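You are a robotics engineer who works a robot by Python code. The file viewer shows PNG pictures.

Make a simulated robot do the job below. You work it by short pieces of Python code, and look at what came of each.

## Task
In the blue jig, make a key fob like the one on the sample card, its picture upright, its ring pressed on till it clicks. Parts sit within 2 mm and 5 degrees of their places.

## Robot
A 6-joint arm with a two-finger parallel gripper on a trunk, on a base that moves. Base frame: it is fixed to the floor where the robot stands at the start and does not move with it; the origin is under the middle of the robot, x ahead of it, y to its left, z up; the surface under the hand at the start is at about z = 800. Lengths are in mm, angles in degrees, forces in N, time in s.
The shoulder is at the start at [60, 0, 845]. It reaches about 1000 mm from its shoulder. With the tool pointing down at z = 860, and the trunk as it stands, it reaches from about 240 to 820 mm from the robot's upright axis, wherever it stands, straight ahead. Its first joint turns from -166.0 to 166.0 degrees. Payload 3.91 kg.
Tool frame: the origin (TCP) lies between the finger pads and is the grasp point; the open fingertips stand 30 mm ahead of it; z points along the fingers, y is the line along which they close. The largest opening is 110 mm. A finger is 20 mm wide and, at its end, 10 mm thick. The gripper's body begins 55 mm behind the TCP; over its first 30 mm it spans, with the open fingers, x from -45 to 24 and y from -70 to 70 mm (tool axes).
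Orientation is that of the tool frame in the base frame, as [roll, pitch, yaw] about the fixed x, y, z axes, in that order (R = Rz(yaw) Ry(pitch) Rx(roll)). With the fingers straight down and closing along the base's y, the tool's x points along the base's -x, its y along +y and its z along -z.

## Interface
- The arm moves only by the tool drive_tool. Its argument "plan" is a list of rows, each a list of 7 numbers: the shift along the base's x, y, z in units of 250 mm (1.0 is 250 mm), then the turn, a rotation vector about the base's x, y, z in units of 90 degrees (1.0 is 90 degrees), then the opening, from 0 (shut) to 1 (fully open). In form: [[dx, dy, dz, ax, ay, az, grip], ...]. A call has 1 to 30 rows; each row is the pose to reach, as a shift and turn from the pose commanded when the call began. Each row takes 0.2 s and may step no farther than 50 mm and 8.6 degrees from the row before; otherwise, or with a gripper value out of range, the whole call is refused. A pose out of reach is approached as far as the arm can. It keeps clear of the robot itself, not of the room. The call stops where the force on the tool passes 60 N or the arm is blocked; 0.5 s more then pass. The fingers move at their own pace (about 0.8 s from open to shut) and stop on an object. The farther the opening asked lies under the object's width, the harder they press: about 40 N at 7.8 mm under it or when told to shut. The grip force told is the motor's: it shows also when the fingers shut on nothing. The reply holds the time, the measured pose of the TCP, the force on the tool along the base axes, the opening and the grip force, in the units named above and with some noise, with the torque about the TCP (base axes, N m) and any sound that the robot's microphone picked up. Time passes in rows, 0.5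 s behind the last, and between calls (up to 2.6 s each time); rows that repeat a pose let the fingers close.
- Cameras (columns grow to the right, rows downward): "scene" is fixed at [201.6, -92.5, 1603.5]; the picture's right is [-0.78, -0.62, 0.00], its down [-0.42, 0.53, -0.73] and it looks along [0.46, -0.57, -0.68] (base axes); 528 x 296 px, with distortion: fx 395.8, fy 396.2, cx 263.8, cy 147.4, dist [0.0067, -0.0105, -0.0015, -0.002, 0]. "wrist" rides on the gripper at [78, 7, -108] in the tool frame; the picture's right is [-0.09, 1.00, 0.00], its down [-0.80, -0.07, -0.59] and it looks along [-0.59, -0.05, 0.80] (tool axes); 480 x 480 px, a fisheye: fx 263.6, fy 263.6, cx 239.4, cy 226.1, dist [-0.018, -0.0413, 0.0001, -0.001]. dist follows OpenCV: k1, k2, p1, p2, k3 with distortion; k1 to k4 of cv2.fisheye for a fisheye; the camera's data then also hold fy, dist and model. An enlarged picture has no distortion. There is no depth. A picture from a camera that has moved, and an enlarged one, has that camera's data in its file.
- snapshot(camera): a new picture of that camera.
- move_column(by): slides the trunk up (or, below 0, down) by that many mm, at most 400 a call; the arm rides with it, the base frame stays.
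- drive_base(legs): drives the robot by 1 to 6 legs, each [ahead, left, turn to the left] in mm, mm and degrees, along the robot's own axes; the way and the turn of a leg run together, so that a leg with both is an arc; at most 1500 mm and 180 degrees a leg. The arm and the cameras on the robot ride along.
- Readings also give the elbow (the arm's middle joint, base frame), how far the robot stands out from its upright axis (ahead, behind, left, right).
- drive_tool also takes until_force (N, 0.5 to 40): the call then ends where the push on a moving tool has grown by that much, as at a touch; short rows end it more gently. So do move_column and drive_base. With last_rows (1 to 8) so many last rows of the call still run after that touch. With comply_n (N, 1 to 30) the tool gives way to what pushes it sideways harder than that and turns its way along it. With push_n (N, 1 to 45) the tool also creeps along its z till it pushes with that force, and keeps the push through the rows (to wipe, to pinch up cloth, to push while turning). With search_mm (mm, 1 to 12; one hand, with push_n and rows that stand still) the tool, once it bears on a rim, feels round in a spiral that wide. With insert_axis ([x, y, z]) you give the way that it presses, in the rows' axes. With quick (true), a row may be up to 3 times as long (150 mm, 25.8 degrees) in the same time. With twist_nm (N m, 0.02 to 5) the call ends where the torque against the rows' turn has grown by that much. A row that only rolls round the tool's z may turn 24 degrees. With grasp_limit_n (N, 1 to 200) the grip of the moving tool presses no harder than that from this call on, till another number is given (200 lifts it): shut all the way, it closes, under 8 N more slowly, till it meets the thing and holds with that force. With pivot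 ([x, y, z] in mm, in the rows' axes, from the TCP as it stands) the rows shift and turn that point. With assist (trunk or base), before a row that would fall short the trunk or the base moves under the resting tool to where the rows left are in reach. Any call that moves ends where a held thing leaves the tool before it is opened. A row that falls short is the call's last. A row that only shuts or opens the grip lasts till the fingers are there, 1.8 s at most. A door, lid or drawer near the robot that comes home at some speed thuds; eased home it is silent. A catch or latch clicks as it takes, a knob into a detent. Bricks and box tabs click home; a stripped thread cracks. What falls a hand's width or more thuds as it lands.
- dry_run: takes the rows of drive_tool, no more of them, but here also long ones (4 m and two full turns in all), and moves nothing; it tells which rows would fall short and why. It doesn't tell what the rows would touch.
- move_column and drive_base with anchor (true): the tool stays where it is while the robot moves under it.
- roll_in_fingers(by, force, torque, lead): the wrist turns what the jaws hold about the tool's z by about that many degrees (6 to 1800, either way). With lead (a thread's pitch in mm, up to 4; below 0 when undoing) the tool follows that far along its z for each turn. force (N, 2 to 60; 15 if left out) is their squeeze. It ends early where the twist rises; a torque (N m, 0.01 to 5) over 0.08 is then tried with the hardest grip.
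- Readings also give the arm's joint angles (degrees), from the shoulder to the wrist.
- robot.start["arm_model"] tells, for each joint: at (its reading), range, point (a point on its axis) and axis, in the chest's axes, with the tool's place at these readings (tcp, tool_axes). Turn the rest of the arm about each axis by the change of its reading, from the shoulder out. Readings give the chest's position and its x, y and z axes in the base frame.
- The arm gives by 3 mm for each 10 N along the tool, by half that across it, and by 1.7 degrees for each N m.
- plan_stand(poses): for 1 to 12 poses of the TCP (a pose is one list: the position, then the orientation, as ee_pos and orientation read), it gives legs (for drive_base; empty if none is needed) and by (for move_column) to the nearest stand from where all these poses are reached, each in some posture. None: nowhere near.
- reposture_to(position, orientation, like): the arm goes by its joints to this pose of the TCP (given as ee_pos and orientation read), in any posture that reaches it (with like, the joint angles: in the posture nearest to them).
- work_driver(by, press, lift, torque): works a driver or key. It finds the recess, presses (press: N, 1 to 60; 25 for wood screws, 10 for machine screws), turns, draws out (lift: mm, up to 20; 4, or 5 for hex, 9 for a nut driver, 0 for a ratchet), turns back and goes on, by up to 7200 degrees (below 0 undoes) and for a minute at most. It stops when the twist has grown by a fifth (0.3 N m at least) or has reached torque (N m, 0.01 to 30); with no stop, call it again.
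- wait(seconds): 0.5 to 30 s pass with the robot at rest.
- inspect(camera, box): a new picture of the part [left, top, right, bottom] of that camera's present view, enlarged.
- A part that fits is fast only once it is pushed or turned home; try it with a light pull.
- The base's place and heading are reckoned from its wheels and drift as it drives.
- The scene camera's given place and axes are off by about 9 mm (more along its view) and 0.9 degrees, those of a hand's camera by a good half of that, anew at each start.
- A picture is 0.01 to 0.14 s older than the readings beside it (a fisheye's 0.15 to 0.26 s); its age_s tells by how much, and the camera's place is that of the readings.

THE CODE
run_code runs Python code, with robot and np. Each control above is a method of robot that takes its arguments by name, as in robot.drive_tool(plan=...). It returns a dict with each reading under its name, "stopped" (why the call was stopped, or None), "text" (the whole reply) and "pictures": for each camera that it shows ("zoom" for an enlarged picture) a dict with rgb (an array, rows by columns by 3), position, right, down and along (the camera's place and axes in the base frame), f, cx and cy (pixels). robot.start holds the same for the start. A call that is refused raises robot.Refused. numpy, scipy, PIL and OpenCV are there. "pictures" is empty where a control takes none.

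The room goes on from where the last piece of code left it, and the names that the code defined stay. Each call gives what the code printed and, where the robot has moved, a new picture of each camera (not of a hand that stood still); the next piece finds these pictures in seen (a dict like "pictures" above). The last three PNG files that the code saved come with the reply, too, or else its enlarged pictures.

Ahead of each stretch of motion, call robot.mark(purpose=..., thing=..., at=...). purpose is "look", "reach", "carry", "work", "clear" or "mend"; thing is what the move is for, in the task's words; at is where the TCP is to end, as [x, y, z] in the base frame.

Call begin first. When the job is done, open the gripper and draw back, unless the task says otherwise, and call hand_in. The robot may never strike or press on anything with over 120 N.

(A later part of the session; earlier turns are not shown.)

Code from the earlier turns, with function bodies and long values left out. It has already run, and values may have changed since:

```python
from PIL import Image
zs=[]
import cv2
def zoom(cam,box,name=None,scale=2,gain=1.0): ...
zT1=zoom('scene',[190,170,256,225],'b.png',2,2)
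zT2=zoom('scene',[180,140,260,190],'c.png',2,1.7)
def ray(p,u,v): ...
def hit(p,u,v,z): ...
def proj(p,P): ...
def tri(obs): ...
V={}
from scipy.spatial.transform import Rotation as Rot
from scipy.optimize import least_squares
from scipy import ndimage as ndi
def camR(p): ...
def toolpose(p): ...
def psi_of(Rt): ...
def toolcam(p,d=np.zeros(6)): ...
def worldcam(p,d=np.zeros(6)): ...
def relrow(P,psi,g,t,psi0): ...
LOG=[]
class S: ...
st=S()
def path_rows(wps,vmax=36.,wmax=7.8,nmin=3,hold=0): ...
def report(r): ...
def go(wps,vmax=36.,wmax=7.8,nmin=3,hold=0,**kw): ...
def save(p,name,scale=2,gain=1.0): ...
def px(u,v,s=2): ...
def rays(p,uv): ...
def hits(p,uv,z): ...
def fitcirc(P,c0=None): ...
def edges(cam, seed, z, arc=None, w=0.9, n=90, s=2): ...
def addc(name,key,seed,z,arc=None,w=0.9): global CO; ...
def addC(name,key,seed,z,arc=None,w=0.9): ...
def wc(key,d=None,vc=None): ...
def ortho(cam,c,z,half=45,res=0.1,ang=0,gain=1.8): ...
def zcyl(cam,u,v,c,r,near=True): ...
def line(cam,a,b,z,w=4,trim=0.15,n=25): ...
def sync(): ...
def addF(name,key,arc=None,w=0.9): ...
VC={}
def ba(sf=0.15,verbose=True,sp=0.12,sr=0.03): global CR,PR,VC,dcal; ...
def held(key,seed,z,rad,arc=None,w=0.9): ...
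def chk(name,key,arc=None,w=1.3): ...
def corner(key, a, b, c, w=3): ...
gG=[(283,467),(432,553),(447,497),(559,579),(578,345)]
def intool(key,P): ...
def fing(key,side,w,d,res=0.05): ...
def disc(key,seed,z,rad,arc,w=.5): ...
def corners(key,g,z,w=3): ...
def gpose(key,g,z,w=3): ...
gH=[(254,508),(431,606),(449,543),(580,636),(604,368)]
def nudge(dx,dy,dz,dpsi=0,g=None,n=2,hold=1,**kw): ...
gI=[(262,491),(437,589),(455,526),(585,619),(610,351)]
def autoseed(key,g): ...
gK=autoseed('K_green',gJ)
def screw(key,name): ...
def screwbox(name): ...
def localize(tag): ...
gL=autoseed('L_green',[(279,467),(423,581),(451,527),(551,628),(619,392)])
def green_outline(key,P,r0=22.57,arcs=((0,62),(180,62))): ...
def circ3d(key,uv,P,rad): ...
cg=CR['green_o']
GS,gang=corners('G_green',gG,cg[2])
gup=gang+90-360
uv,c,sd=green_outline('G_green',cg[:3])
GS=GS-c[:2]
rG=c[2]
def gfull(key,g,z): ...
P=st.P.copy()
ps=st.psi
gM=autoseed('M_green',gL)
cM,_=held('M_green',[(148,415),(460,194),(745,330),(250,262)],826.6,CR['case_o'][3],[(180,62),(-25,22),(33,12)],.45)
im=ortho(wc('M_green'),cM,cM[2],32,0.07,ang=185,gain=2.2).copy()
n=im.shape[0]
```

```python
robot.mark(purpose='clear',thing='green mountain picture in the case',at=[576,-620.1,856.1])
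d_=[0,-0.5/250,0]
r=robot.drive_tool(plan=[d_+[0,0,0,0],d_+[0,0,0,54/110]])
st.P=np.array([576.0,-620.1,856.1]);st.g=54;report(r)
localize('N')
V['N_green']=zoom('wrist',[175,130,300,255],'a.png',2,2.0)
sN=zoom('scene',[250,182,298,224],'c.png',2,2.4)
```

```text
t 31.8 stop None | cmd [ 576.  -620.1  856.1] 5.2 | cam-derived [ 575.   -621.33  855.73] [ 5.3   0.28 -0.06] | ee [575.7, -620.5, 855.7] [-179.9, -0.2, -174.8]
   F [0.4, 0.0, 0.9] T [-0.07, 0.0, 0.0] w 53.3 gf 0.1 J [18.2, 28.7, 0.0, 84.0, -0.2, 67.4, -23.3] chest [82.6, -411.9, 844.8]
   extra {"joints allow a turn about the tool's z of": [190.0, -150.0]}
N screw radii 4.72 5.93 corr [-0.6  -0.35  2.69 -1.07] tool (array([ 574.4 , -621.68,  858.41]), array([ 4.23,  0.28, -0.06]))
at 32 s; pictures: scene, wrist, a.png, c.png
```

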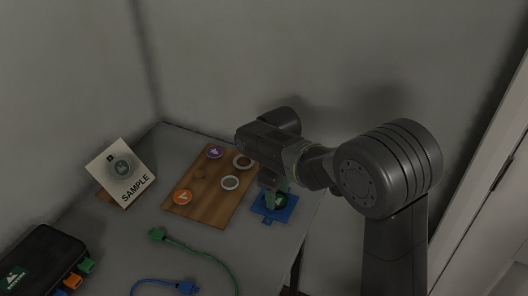

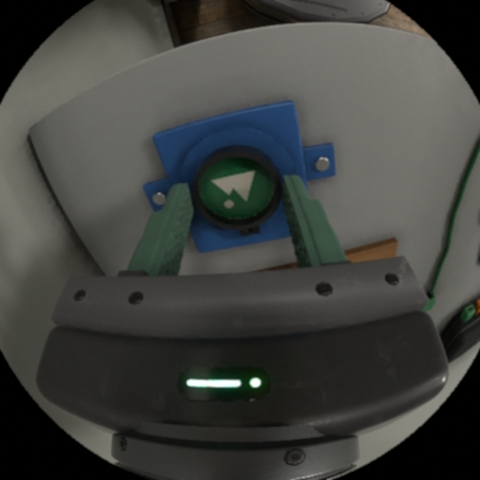

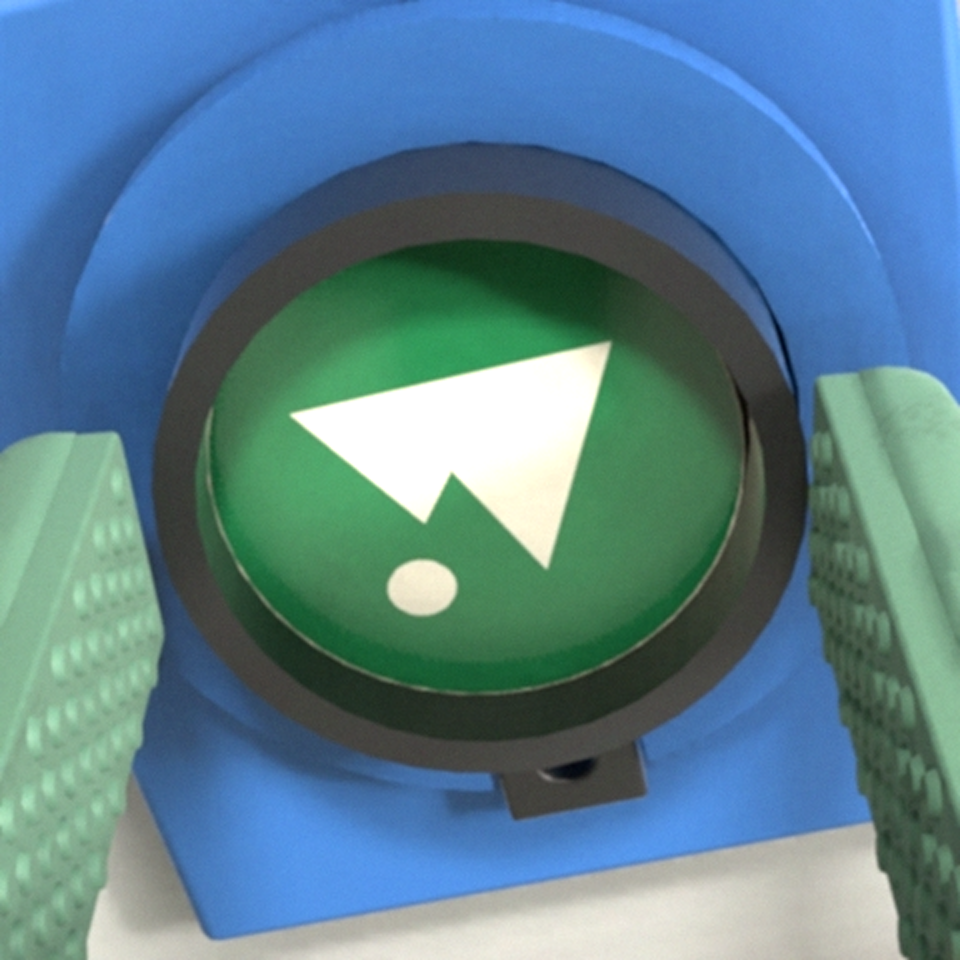

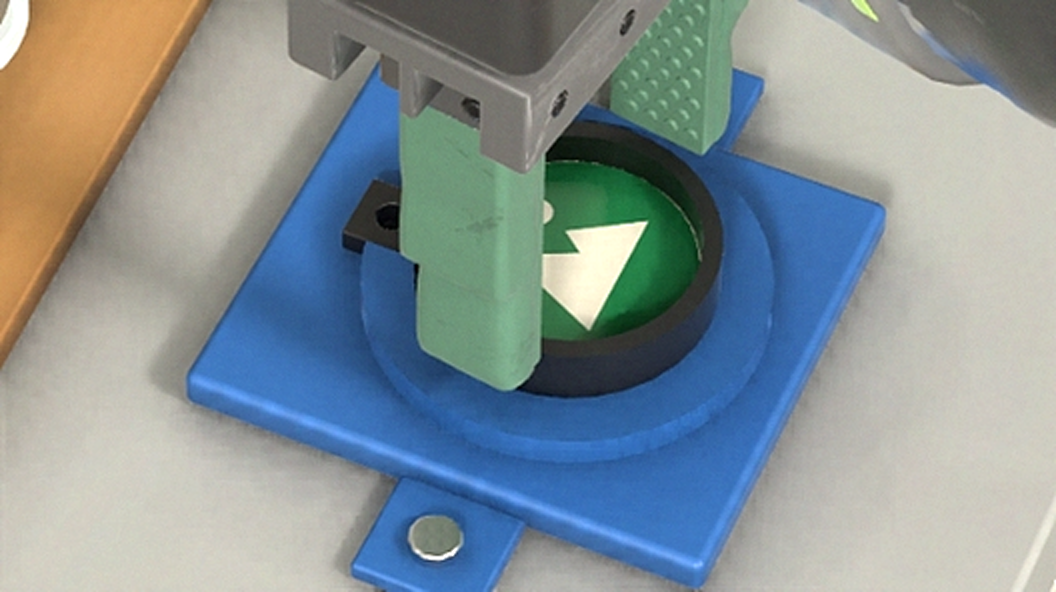

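```python
VC['N']=np.zeros(6)
gN=[(289,414),(426,524),(452,473),(547,570),(612,340)]
PN,up=gpose('N_green',gN,818,3)
cN,_=held('N_green',[(195,490),(480,239),(765,490),(480,741)],826,CR['case_i'][3],None,.45)
print('tab end',line(wc('N_green'),(515,821),(648,795),cN[2]-12.3)[2]-90,'depth',cN[2]-PN[2])
print(intool('N_green',cN)[0])
cl=CR['lens_o'];print(cl,'lens bottom',zcyl(wc('B_lens'),490,185,cl,cl[3])-cl[2])
```

```text
N_green centre [ 574.68 -621.43  819.15] up 14.19 (edge 14.16) res 0.014 in tool [ 0.15 -0.03 36.58]
N_green centre [ 574.71 -620.9 ] z 825.90 sd 0.046 88 90
tab end 13.741251970559361 depth 6.752959226138728
[ 0.1   0.48 29.82]
[ 707.48 -589.92  825.32   22.91] lens bottom -5.346992174637535
at 32 s; pictures: none, as the robot has not moved
```

```python
robot.mark(purpose='reach',thing='clear lens',at=[707.5,-589.9,852.5])
st.P=np.array([575.9,-620.6,856.4])
r=go([(580,-619.5,874,5.2,54),(642,-605,884,5.2,54),(703,-591,875,5.2,54),(707.5,-589.9,860.5,5.2,54)],vmax=28,hold=2)
V['O_lens']=zoom('wrist',[180,130,295,245],'a.png',2,1.5)
V['O_ring']=zoom('wrist',[55,150,165,260],'b.png',2,1.6)
V['O_jig']=zoom('wrist',[150,0,300,110],'c.png',2,1.8)
```

```text
t 34.3 stop None | cmd [ 707.5 -589.9  860.5] 5.2 | cam-derived [ 707.75 -589.71  859.37] [ 5.21  0.25 -0.1 ] | ee [706.9, -591.2, 858.7] [-179.9, -0.2, -174.8]
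   F [0.2, 1.0, 0.4] T [0.02, -0.01, 0.0] w 53.3 gf 0.0 J [11.3, 41.8, 0.0, 61.8, -0.2, 76.4, -16.5] chest [83.1, -411.8, 844.8]
   extra {'mean force': [0.01, -0.22, 0.15], "joints allow a turn about the tool's z of": [180.0, -150.0]}
at 34 s; pictures: scene, wrist, a.png, b.png, c.png
```

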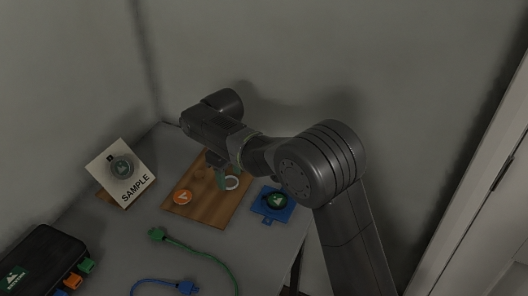

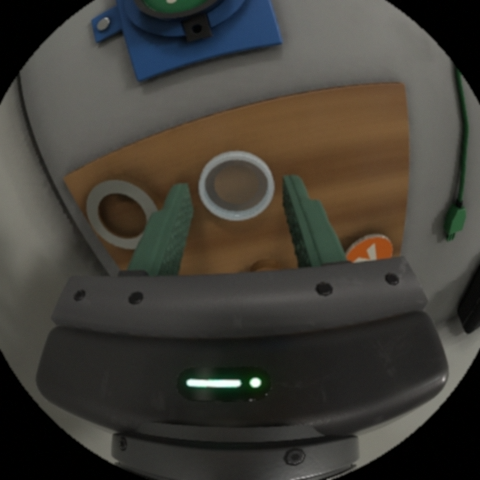

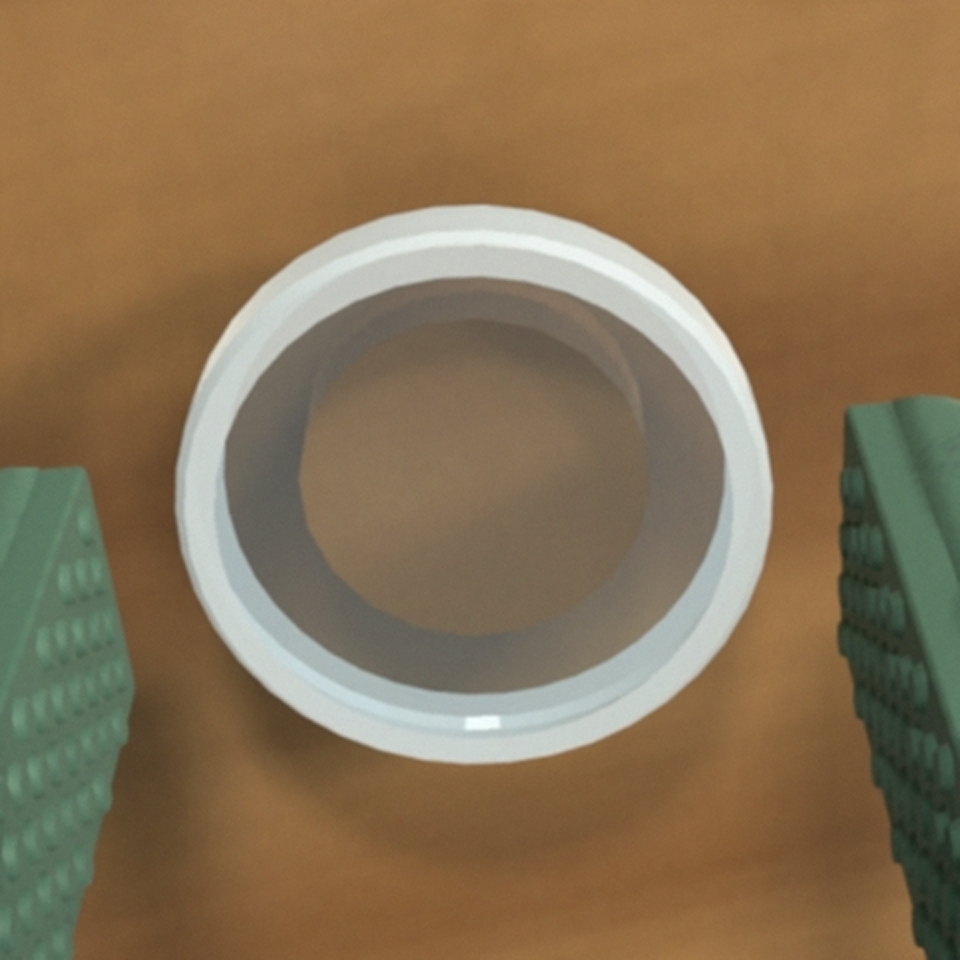

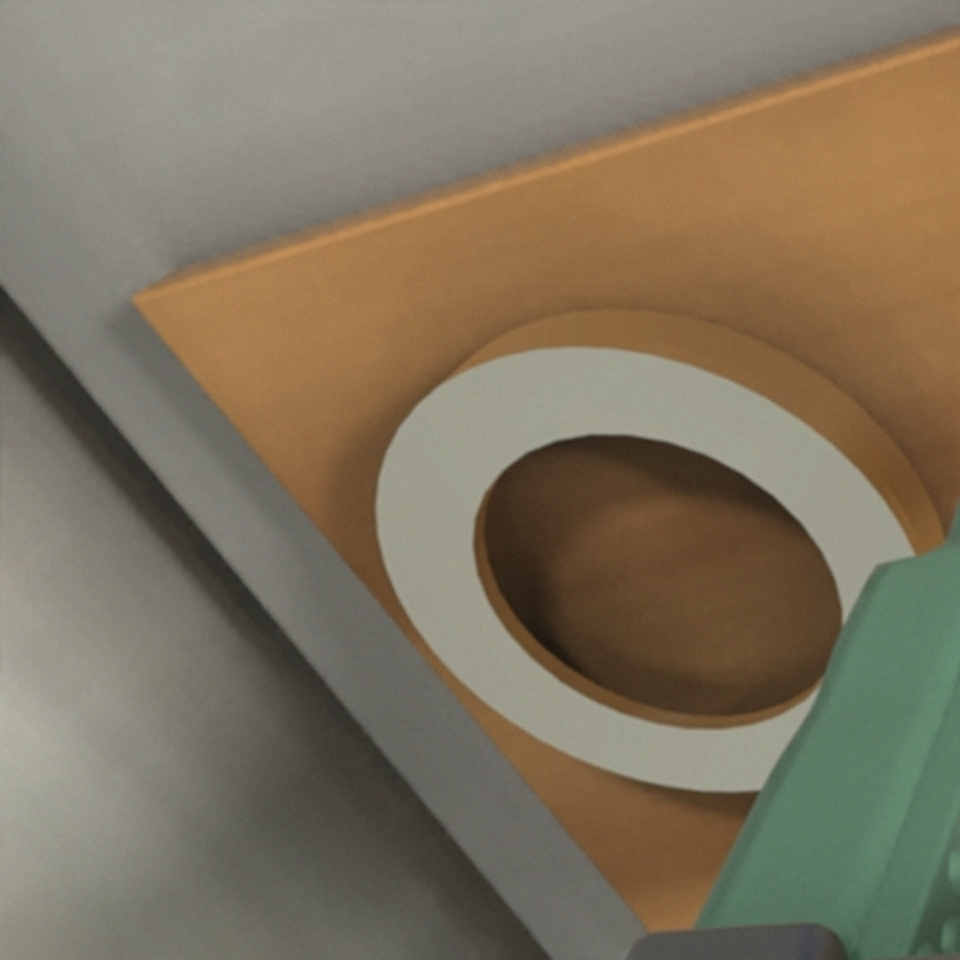

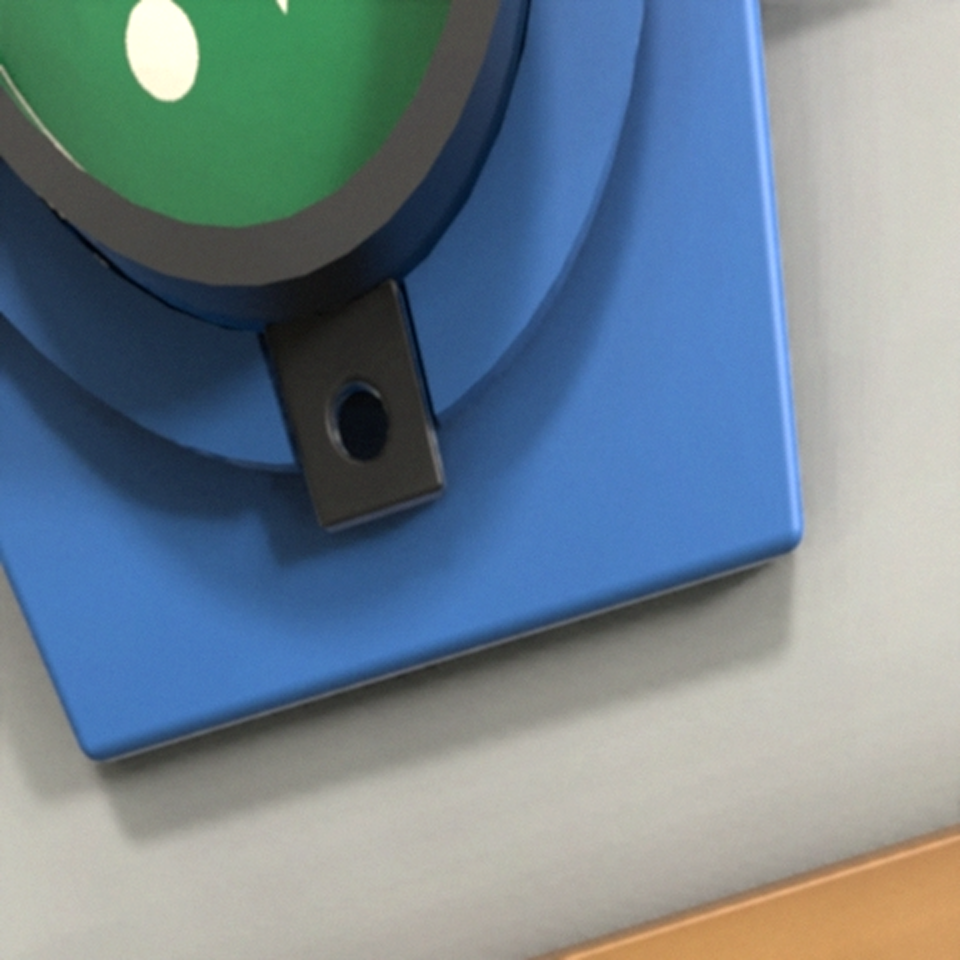

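```python
cO,_=held('O_lens',[(176,500),(475,764),(773,500),(270,693)],824.5,cl[3],(0,85),.6)
print(intool('O_lens',cO)[0],'thick',zcyl(wc('O_lens'),475,204,cO,cl[3])-cO[2])
cr,_=held('O_ring',[(376,510),(585,346),(720,792),(860,470)],818,CR['ring_o'][3],(-55,130),.6)
print('ring rel',cr-cO,CR['ring_o'][:3]-cl[:3],'height',zcyl(wc('O_ring'),620,310,cr,30.43)-cr[2],zcyl(wc('O_ring'),820,386,cr,30.43)-cr[2],'plate',zcyl(wc('O_ring'),700,716,cr,20.25,False)-cr[2])
vv=np.array([-np.sin(np.radians(13.7)),np.cos(np.radians(13.7))])
for u,v in[(0,287),(645,928)]:print('table edge',(hit(wc('O_ring'),*px(u,v),cr[2]-16.5)[:2]-cr[:2])@vv)
for u,v in[(5,515),(305,942),(0,560),(270,945)]:print('A edge/shadow',(hit(wc('A_ring'),*px(u,v),802.3)[:2]-CR['ring_o'][:2])@vv)
print([ (x[0]['ee_pos'],x[0]['stands out'],x[0]['robot x, y, heading']) for x in LOG])
```

```text
O_lens centre [ 706.98 -589.85] z 824.94 sd 0.020 43 43
[ 0.63 -0.   34.43] thick -5.1388767801571476
O_ring centre [ 731.93 -674.13] z 818.11 sd 0.028 61 66
ring rel [ 24.94 -84.28  -6.83] [ 24.73 -84.15  -6.51] height -9.168158428599895 -7.633091795464225 plate -2.3769966963036495
table edge -62.98742655961168
table edge -45.17725343332974
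A edge/shadow -64.5647779193811
A edge/shadow -62.609210795198344
A edge/shadow -72.16025742720849
A edge/shadow -71.62570629695797
[([678.2, -512.3, 905.7], [651.0, 280.0, 280.0, 280.0], [84.9, -414.4, -0.2]), ([678.5, -506.8, 850.0], [653.0, 280.0, 280.0, 280.0], [85.0, -414.4, -0.2]), ([678.6, -507.0, 850.2], [653.0, 280.0, 280.0, 280.0], [85.0, -414.4, -0.2]), ([683.6, -509.3, 847.4], [656.0, 280.0, 280.0, 280.0], [85.0, -414.4, -0.2]), ([576.2, -621.0, 856.7], [564.0, 280.0, 280.0, 280.0], [85.0, -414.4, -0.2]), ([576.2, -621.0, 857.0], [564.0, 280.0, 280.0, 280.0], [85.0, -414.4, -0.2]), ([575.1, -622.2, 847.6], [564.0, 280.0, 280.0, 280.0], [85.0, -414.4, -0.2]), ([574.8, -622.0, 847.1], [563.0, 280.0, 280.0, 280.0], [85.0, -414.4, -0.2]), ([799.6, -559.9, 862.4], [781.0, 280.0, 280.0, 280.0], [84.9, -414.4, -0.2]), ([799.4, -560.0, 862.5], [781.0, 280.0, 280.0, 280.0], [85.0, -414.4, -0.2]), ([798.9, -558.7, 849.1], [781.0, 280.0, 280.0, 280.0], [85.0, -414.4, -0.2]), ([799.0, -559.4, 850.5], [780.0, 280.0, 280.0, 280.0], [85.0, -414.4, -0.2]), ([799.6, -560.9, 850.7], [780.0, 280.0, 280.0, 280.0], [85.0, -414.4, -0.2]), ([799.7, -560.9, 850.7], [780.0, 280.0, 280.0, 280.0], [85.0, -414.4, -0.2]), ([575.7, -620.2, 861.0], [562.0, 280.0, 280.0, 280.0], [85.0, -414.4, -0.2]), ([575.8, -620.2, 861.2], [562.0, 280.0, 280.0, 280.0], [85.0, -414.4, -0.2]), ([574.6, -620.7, 856.3], [562.0, 280.0, 280.0, 280.0], [85.0, -414.4, -0.2]), ([575.7, -620.5, 855.7], [563.0, 280.0, 280.0, 280.0], [85.0, -414.4, -0.2]), ([706.9, -591.2, 858.7], [680.0, 280.0, 280.0, 280.0], [84.9, -414.4, -0.2])]
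at 34 s; pictures: none, as the robot has not moved
```

```python
P=st.P.copy()
rows,q=path_rows([(P[0]-.6,P[1]-.05,P[2]-7.5,st.psi,50)],vmax=4)
rows.append(rows[-1][:6]+[0])
r=robot.drive_tool(plan=[[float(x) for x in w] for w in rows],grasp_limit_n=7.5)
st.P=np.array(q[:3]);st.g=0;report(r)
V['P_lens']=zoom('wrist',[180,135,295,250],'a.png',2,1.5)
```

```text
t 36.1 stop None | cmd [ 706.9  -589.95  853.  ] 5.2 | cam-derived [ 707.1  -589.98  852.65] [5.27 0.1  0.13] | ee [706.8, -591.5, 851.6] [179.8, -0.1, -174.8]
   F [-0.2, -0.3, 0.0] T [-0.01, 0.03, 0.02] w 44.2 gf 9.9 J [11.5, 42.1, 0.0, 62.6, 0.1, 75.4, -16.8] chest [83.1, -411.8, 844.8]
   extra {"joints allow a turn about the tool's z of": [180.0, -150.0]}
at 36 s; pictures: scene, wrist, a.png
```

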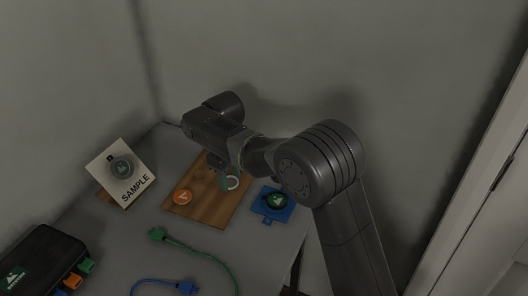

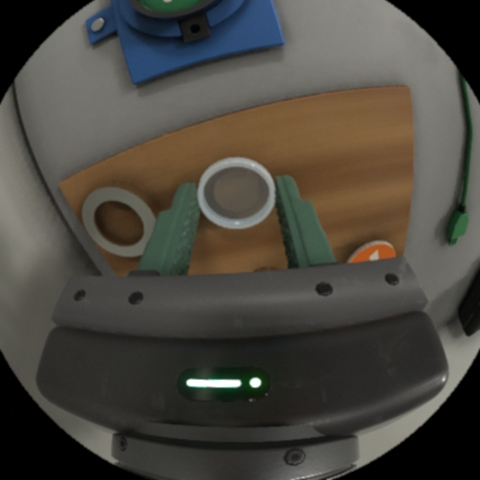

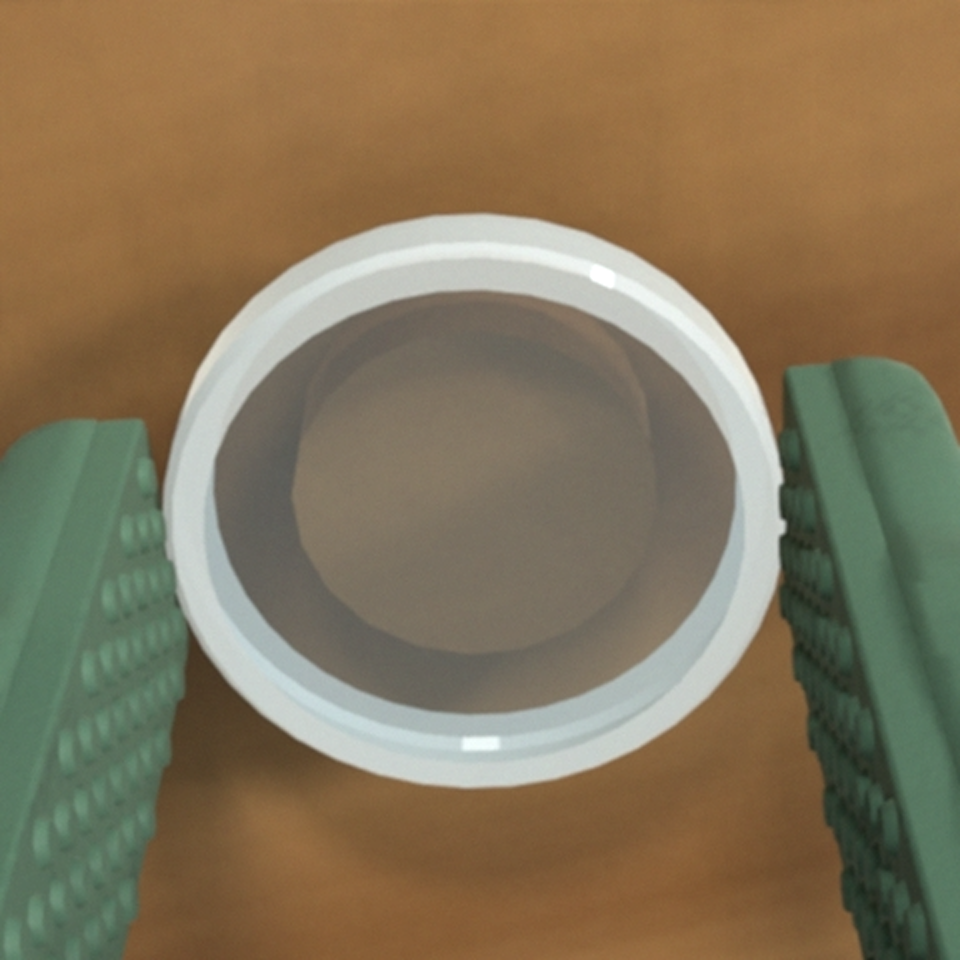

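```python
cP,_=held('P_lens',[(176,595),(475,788),(770,600),(260,712)],825.5,cl[3],(0,68),.6)
lt=intool('P_lens',cP)[0];print(lt,'thick',zcyl(wc('P_lens'),475,213,cP,cl[3])-cP[2])
if lt[2]<28:
    robot.mark(purpose='carry',thing='clear lens into the case',at=[575.8,-620.4,856.3])
    r=go([(703,-591,873,5.2,0),(642,-605,884,5.2,0),(580,-619.5,875,5.2,0),(575.6,-620.5,861.5,5.2,0)],vmax=26,hold=2)
    localize('Q')
    V['Q_lens']=zoom('wrist',[175,130,300,255],'a.png',2,1.8)
    sQ=zoom('scene',[250,182,298,224],'c.png',2,2.4)
```

```text
P_lens centre [ 707.41 -589.83] z 826.05 sd 0.018 35 35
[-0.37  0.06 26.59] thick -5.229188119450782
t 38.8 stop None | cmd [ 575.6 -620.5  861.5] 5.2 | cam-derived [ 575.62 -619.73  861.06] [5.31 0.08 0.23] | ee [574.4, -622.4, 860.0] [179.8, -0.1, -174.8]
   F [-0.7, 0.4, 0.5] T [0.01, 0.03, -0.01] w 44.2 gf 9.6 J [18.3, 28.4, 0.0, 83.6, 0.1, 68.2, -23.6] chest [82.6, -411.9, 844.8]
   extra {'mean force': [0.35, -0.13, -0.56], "joints allow a turn about the tool's z of": [190.0, -150.0]}
Q screw radii 4.75 4.84 corr [ 0.13 -1.29  0.1  -0.13] tool (array([ 575.75, -621.02,  861.17]), array([5.18, 0.08, 0.23]))
at 39 s; pictures: scene, wrist, a.png, c.png
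```

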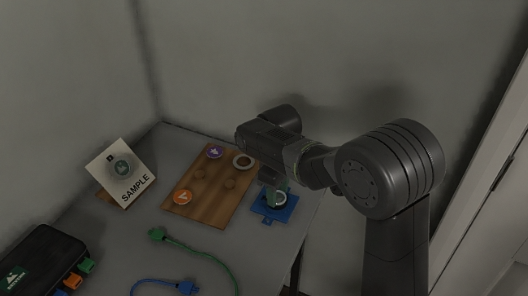

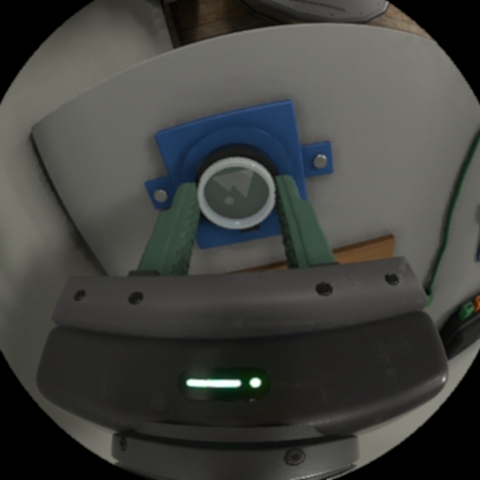

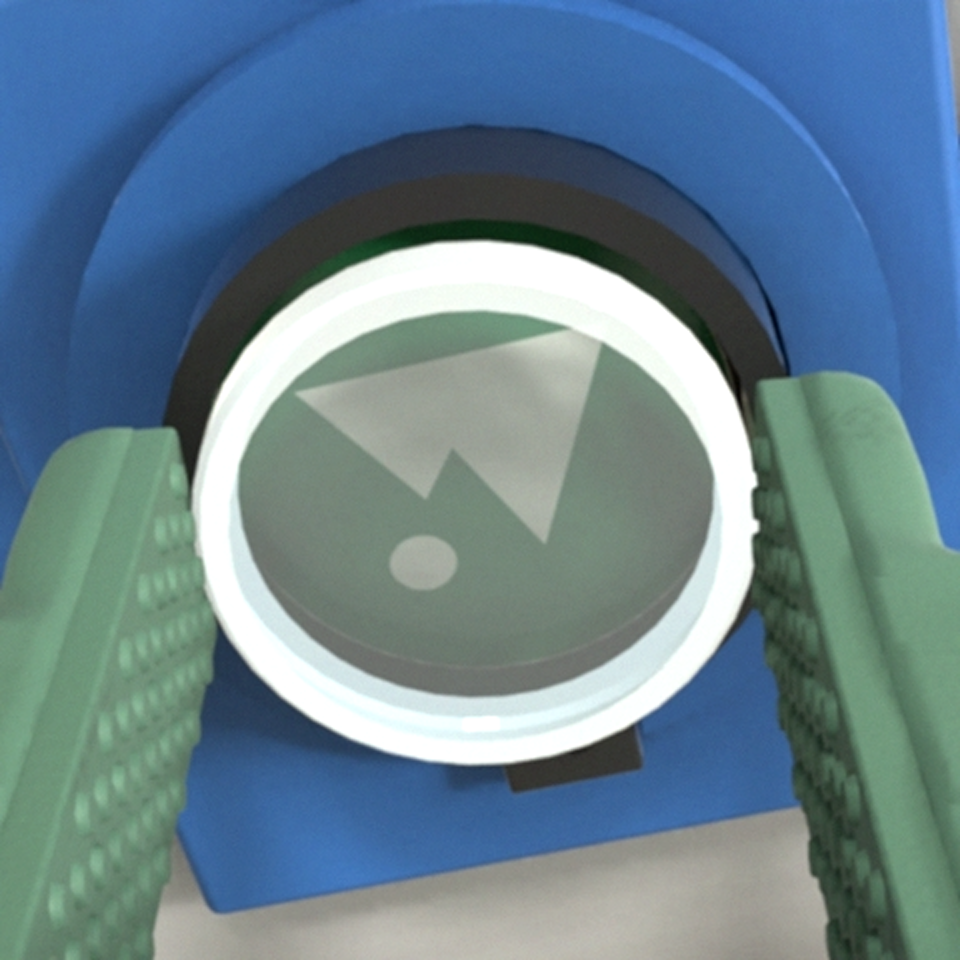

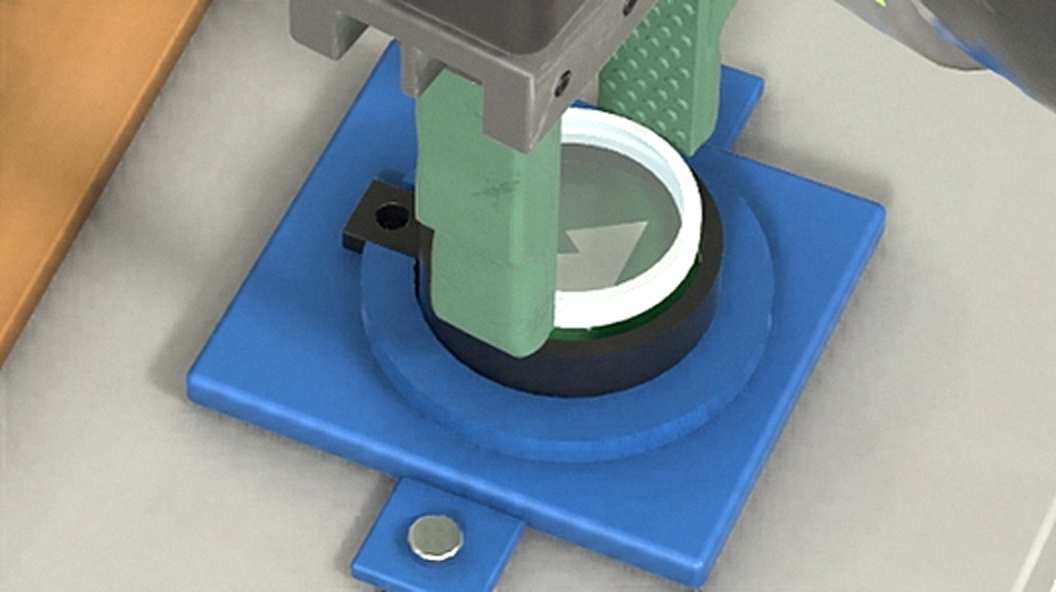

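```python
cQ,_=held('Q_lens',[(208,600),(475,765),(745,595),(290,705)],834.5,cl[3],(0,68),.6);print(intool('Q_lens',cQ)[0])
cQc,_=held('Q_lens',[(170,395),(480,173),(775,345),(260,250)],826.6,CR['case_o'][3],(180,66),.45)
print(edges(wc('Q_lens'),[(170,395),(480,173),(775,345),(260,250)],826.66,(180,66),.45)[1:])
print('needed',cQc-cQ)
```

```text
Q_lens centre [ 576.17 -620.78] z 834.53 sd 0.019 35 35
[-0.47  0.09 26.63]
Q_lens centre [ 575.66 -620.4 ] z 826.80 sd 0.030 32 34
(array([ 575.81, -620.38,   26.89]), np.float64(0.030016606724064584), np.int64(32), 34)
needed [-0.51  0.37 -7.74]
at 39 s; pictures: none, as the robot has not moved
```

```python
P=st.P.copy();ps=st.psi
r=go([(P[0]-.4,P[1]+.3,P[2]-2.0,ps,0),(P[0]-.4,P[1]+.3,P[2]-6.8,ps,0)],vmax=1.9,until_force=3)
localize('R')
V['R_lens']=zoom('wrist',[175,130,300,255],'a.png',2,1.6)
sR=zoom('scene',[250,182,298,224],'c.png',2,2.4)
cR,_=held('R_lens',[(208,600),(475,765),(745,595),(290,705)],829.5,cl[3],(0,68),.6);print(intool('R_lens',cR)[0])
```

```text
t 40.6 stop stopped in row 6: the force on the tool changed by as much as was asked; the commanded pose now lies on the row's line, as far along as the tool got | cmd [ 575.2 -620.2  854.7] 5.2 | cam-derived [ 575.2  -621.48  855.55] [5.33 0.09 0.25] | ee [574.8, -622.0, 855.4] [179.8, -0.1, -174.8]
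   F [0.2, 0.2, -0.2] T [0.01, 0.01, -0.01] w 44.2 gf 9.6 J [18.3, 28.7, 0.0, 83.9, 0.1, 67.4, -23.6] chest [82.6, -411.9, 844.8]
   extra {"joints allow a turn about the tool's z of": [190.0, -150.0], 'stopped in row 6': "the force on the tool changed by as much as was asked; the commanded pose now lies on the row's line, as far along as the tool got"}
time_s: 40.6
ee_pos: [574.8, -622.0, 855.4]
orientation: [179.8, -0.1, -174.8]
ft_force: [0.2, 0.2, -0.2]
wrist_torque: [0.01, 0.01, -0.01]
width: 44.2
gripper_force: 9.6
joint angles: [18.3, 28.7, 0.0, 83.9, 0.1, 67.4, -23.6]
elbow: [298.1, -462.1, 1247.3]
joints allow a turn about the tool's z of: [190.0, -150.0]
trunk travel left (down, up): [-260.0, 280.0]
robot x, y, heading: [85.0, -414.4, -0.2]
stands out: [563.0, 280.0, 280.0, 280.0]
chest position: [82.6, -411.9, 844.8]
chest axes: [[1.0, -0.001, -0.0009], [0.001, 1.0, 0.0006], [0.0009, -0.0006, 1.0]]
stopped in row 6: the force on the tool changed by as much as was asked; the commanded pose now lies on the row's line, as far along as the tool got
R screw radii 4.73 4.82 corr [ 0.98  1.    0.58 -0.14] tool (array([ 576.18, -620.48,  856.13]), array([5.19, 0.09, 0.25]))
R_lens centre [ 576.47 -620.23] z 829.64 sd 0.015 35 35
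[-0.36  0.11 26.49]
at 41 s; pictures: scene, wrist, a.png, c.png
```

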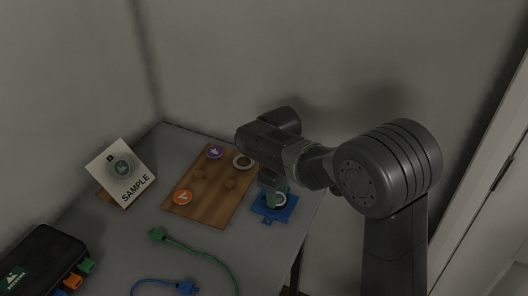

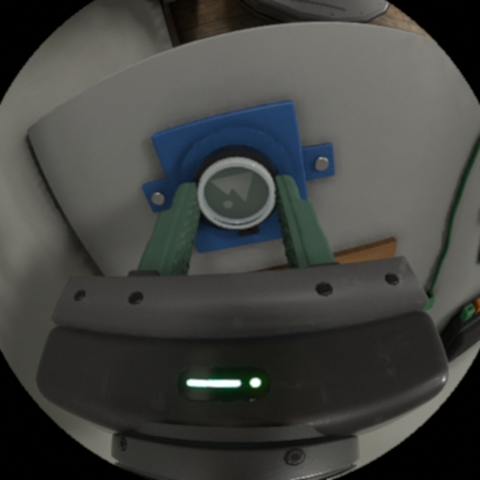

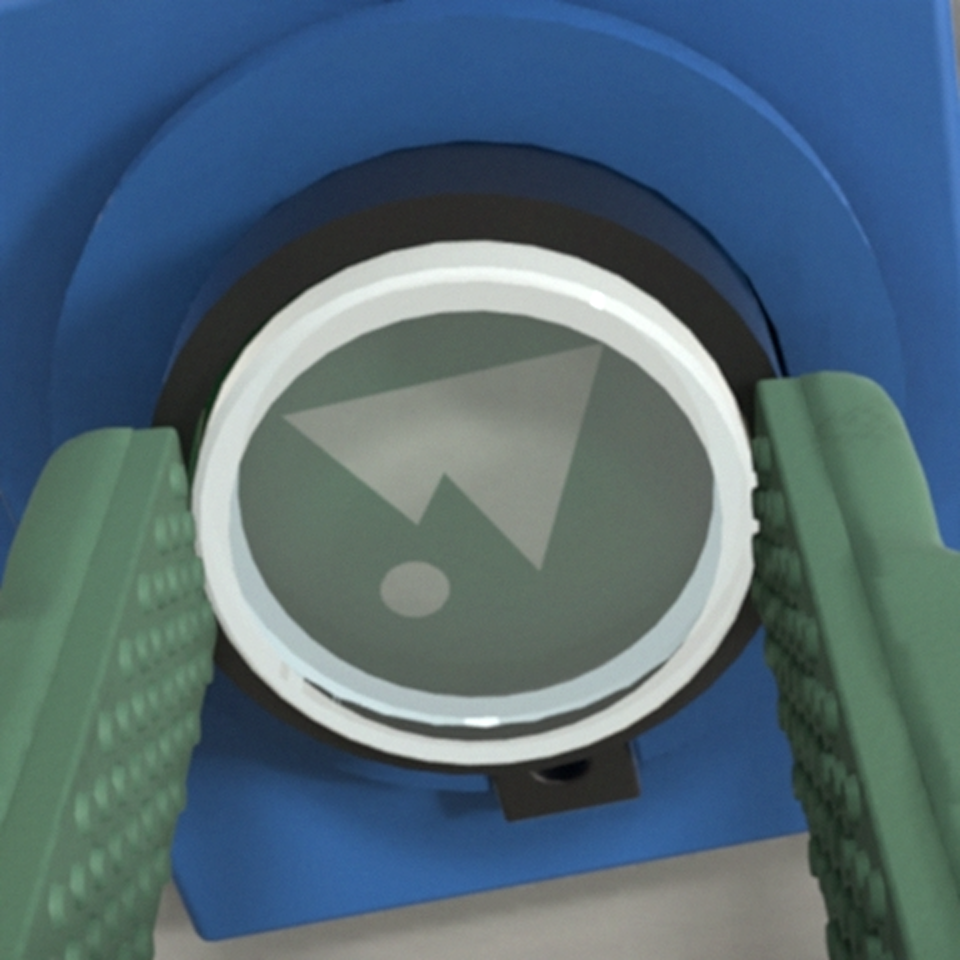

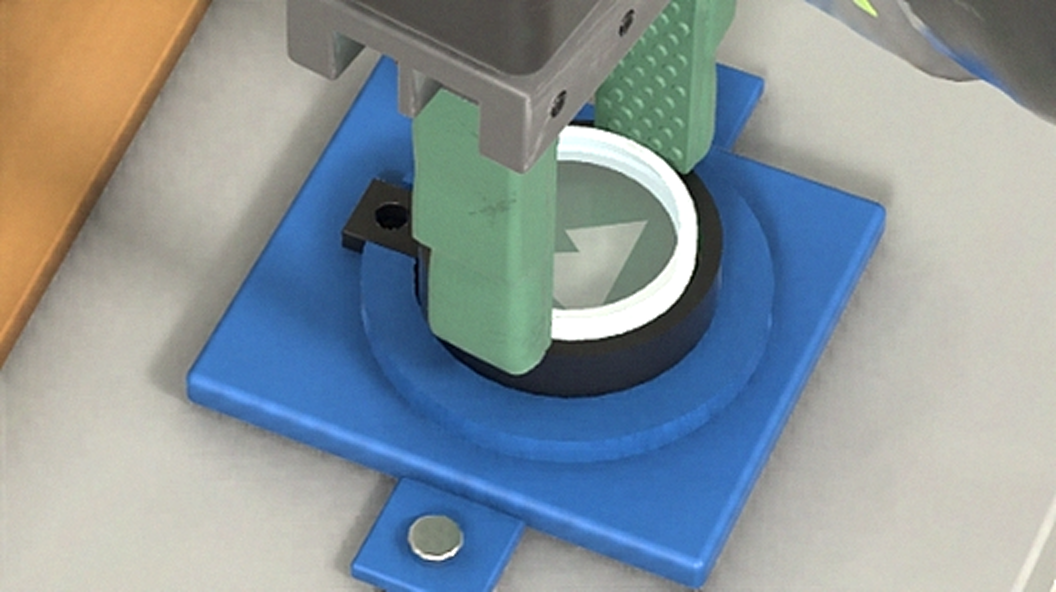

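```python
robot.mark(purpose='clear',thing='clear lens in the case',at=[575.9,-620.5,856.1])
d_=[-0.3/250,0,0]
r=robot.drive_tool(plan=[d_+[0,0,0,0],d_+[0,0,0,54/110]])
st.P=np.array([575.9,-620.5,856.1]);st.g=54;report(r)
V['S_lens']=zoom('wrist',[175,130,300,255],'a.png',2,1.8)
sS=zoom('scene',[250,182,298,224],'b.png',2,2.4)
sS2=zoom('scene',[215,95,345,215],'c.png',2,2.4)
```

```text
t 41.5 stop None | cmd [ 575.9 -620.5  856.1] 5.2 | cam-derived [ 575.01 -620.53  853.68] [5.33 0.13 0.33] | ee [574.1, -621.5, 855.1] [179.8, -0.2, -174.8]
   F [0.0, -1.1, 0.1] T [-0.02, 0.0, 0.0] w 54.6 gf 0.2 J [18.3, 28.8, 0.0, 84.0, 0.1, 67.4, -23.6] chest [82.6, -411.9, 844.8]
   extra {"joints allow a turn about the tool's z of": [190.0, -150.0]}
at 42 s; pictures: scene, wrist, a.png, b.png, c.png
```

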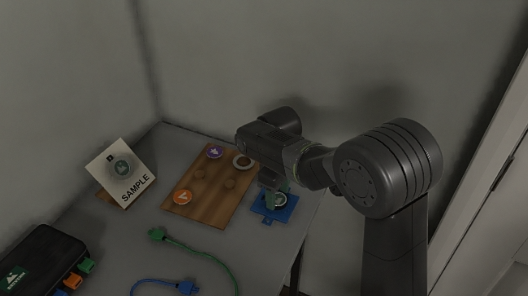

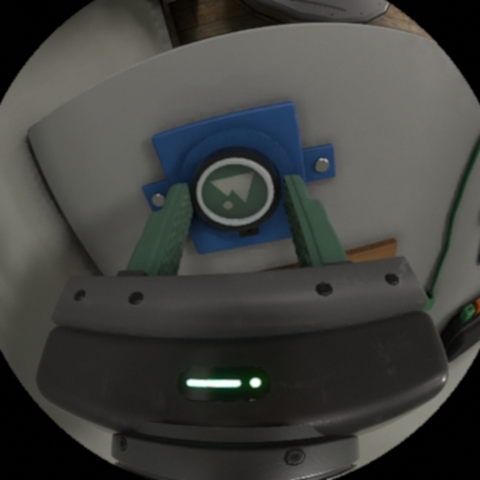

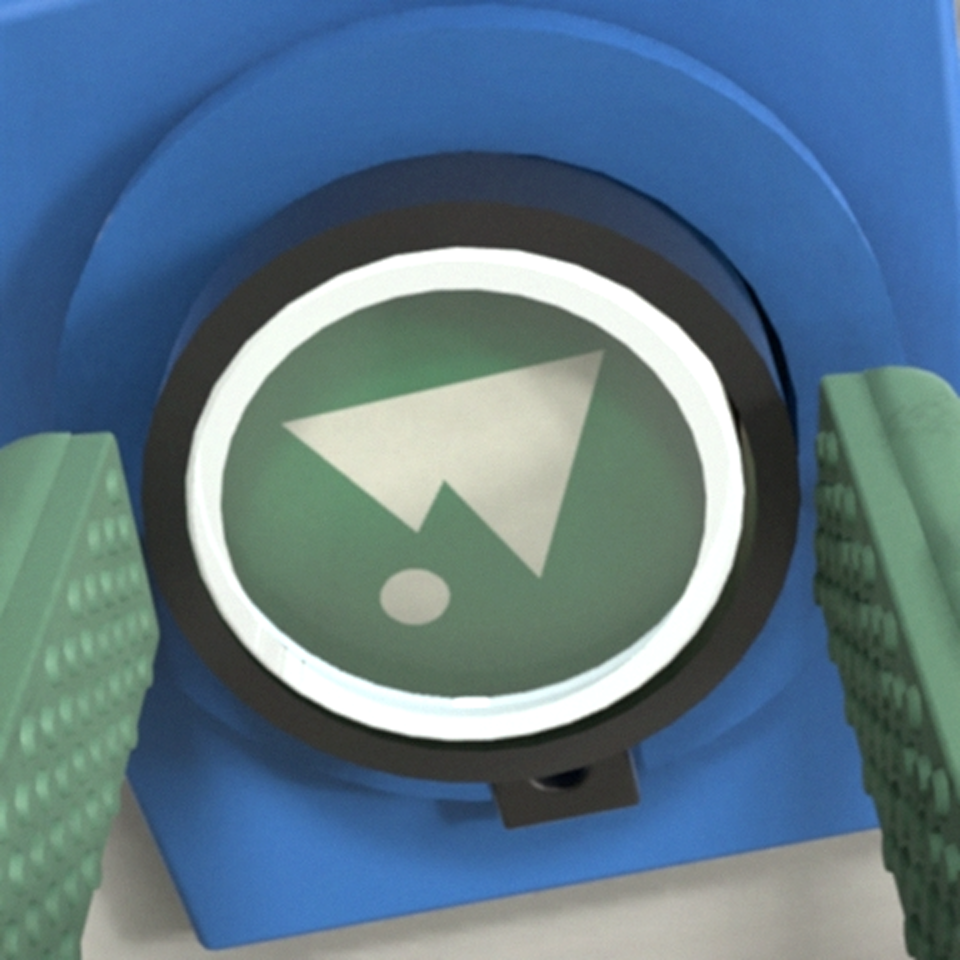

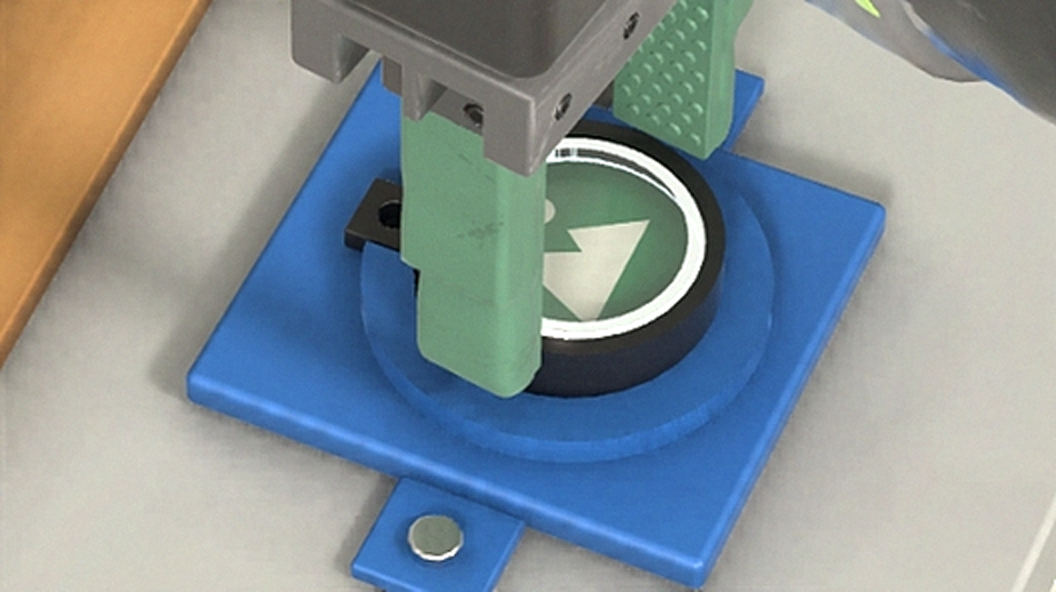

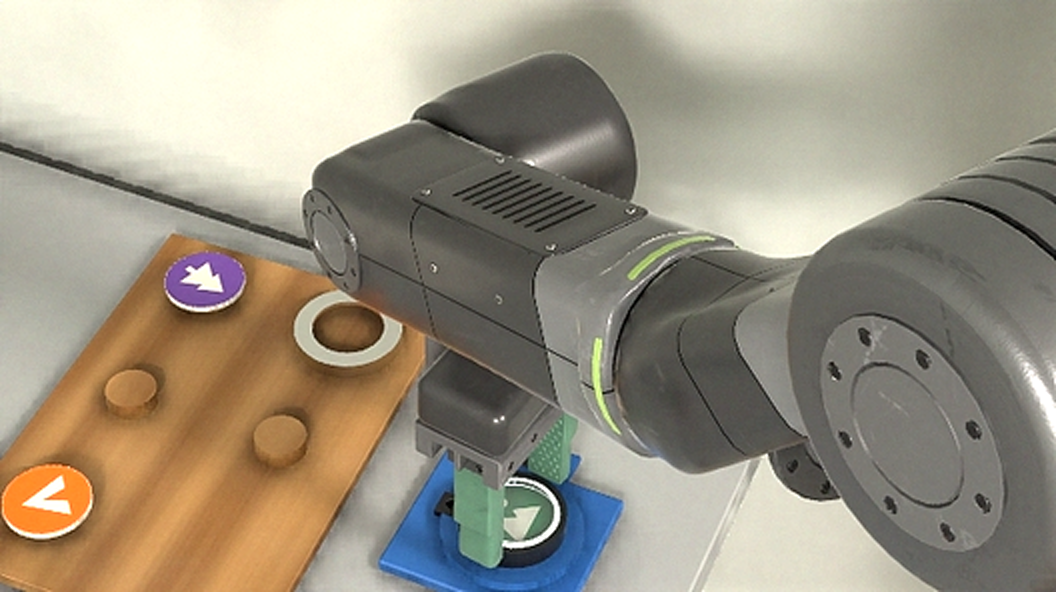

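```python
gS=[(281,424),(418,533),(444,480),(540,578),(605,349)]
PS,up=gpose('S_lens',gS,817,3)
cS,_=held('S_lens',[(195,570),(470,742),(738,560),(290,690)],823.5,cl[3],(0,75),.5)
cSc,_=held('S_lens',[(150,580),(440,781),(790,575),(690,715)],824.5,CR['case_o'][3],[(-45,35),(52,25)],.5)
print('lens-case',cS-cSc,'pic-case',PS-cSc,'tab',line(wc('S_lens'),(506,829),(640,804),cSc[2]-12.3)[2]-90)
# register the scene camera
obs=[(zs[2],226.5,222.5,PR['sL']),(zs[2],315,64,PR['sR']),(zT1,*px(445,388),CR['case_o'][:3]),(zT2,*px(808,254.5),CR['ring_o'][:3]),(zT2,*px(186,378),PR['g5']),(zT2,*px(257,444),PR['g1']),(zT2,*px(508,169),PR['tree']),(zT1,*px(37,295),PR['o1'])]
def scam(p,x):
    q=dict(p);R=Rot.from_rotvec(np.radians(x[3:])).as_matrix();q['position']=p['position']+x[:3]
    for k in('right','down','along'):q[k]=R@p[k]
    return q
s=least_squares(lambda x:np.r_[np.concatenate([proj(scam(p,x),P)[0]-[u,v] for p,u,v,P in obs])/.6,x/[9,9,9,.7,.7,.7]],np.zeros(6));xs=s.x;print(xs,s.fun.round(1))
cam=scam(sS2,xs);im=cv2.resize(np.clip(sS2['rgb']*2.4,0,255).astype(np.uint8),None,fx=2,fy=2,interpolation=cv2.INTER_CUBIC)
j1=np.radians(18.3);axl=np.array([np.sin(j1),np.cos(j1),0]);fw=np.array([np.cos(j1),-np.sin(j1),0]);c5=np.array([575.8,-621.5,856+205.])
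a=np.linspace(0,2*np.pi,60)[:,None]
for L,Rh,col in[(-45,40,(255,0,0)),(-35,40,(0,0,255)),(40,40,(0,255,0)),(110,25,(255,255,0))]:
    uv=proj(cam,c5+L*axl+Rh*(np.cos(a)*fw+np.sin(a)*[0,0,1]))*2+.5;cv2.polylines(im,[uv.astype(np.int32)],True,col,1)
Image.fromarray(im).save('a.png')
sW=zoom('scene',[140,100,200,140],'b.png',2,2.6)
sW2=zoom('scene',[270,165,350,296],'c.png',2,2.6)
```

```text
S_lens centre [ 575.24 -621.    817.76] up 14.19 (edge 14.13) res 0.029 in tool [-0.28 -0.7  35.92]
S_lens centre [ 575.31 -621.2 ] z 823.51 sd 0.027 38 38
S_lens centre [ 575.02 -620.65] z 825.09 sd 0.027 28 31
lens-case [ 0.29 -0.55 -1.58] pic-case [ 0.22 -0.35 -7.33] tab 13.814587369291473
[ 8.32 -8.48 -7.4   0.19  0.38 -0.17] [ 0.1  0.4 -0.6  0.2  0.3 -1.  -0.2 -0.7 -1.3  0.3 -0.5  0.2  1.7  0.5
  0.6  0.2  0.9 -0.9 -0.8  0.3  0.5 -0.2]
at 42 s; pictures: a.png, b.png, c.png
```

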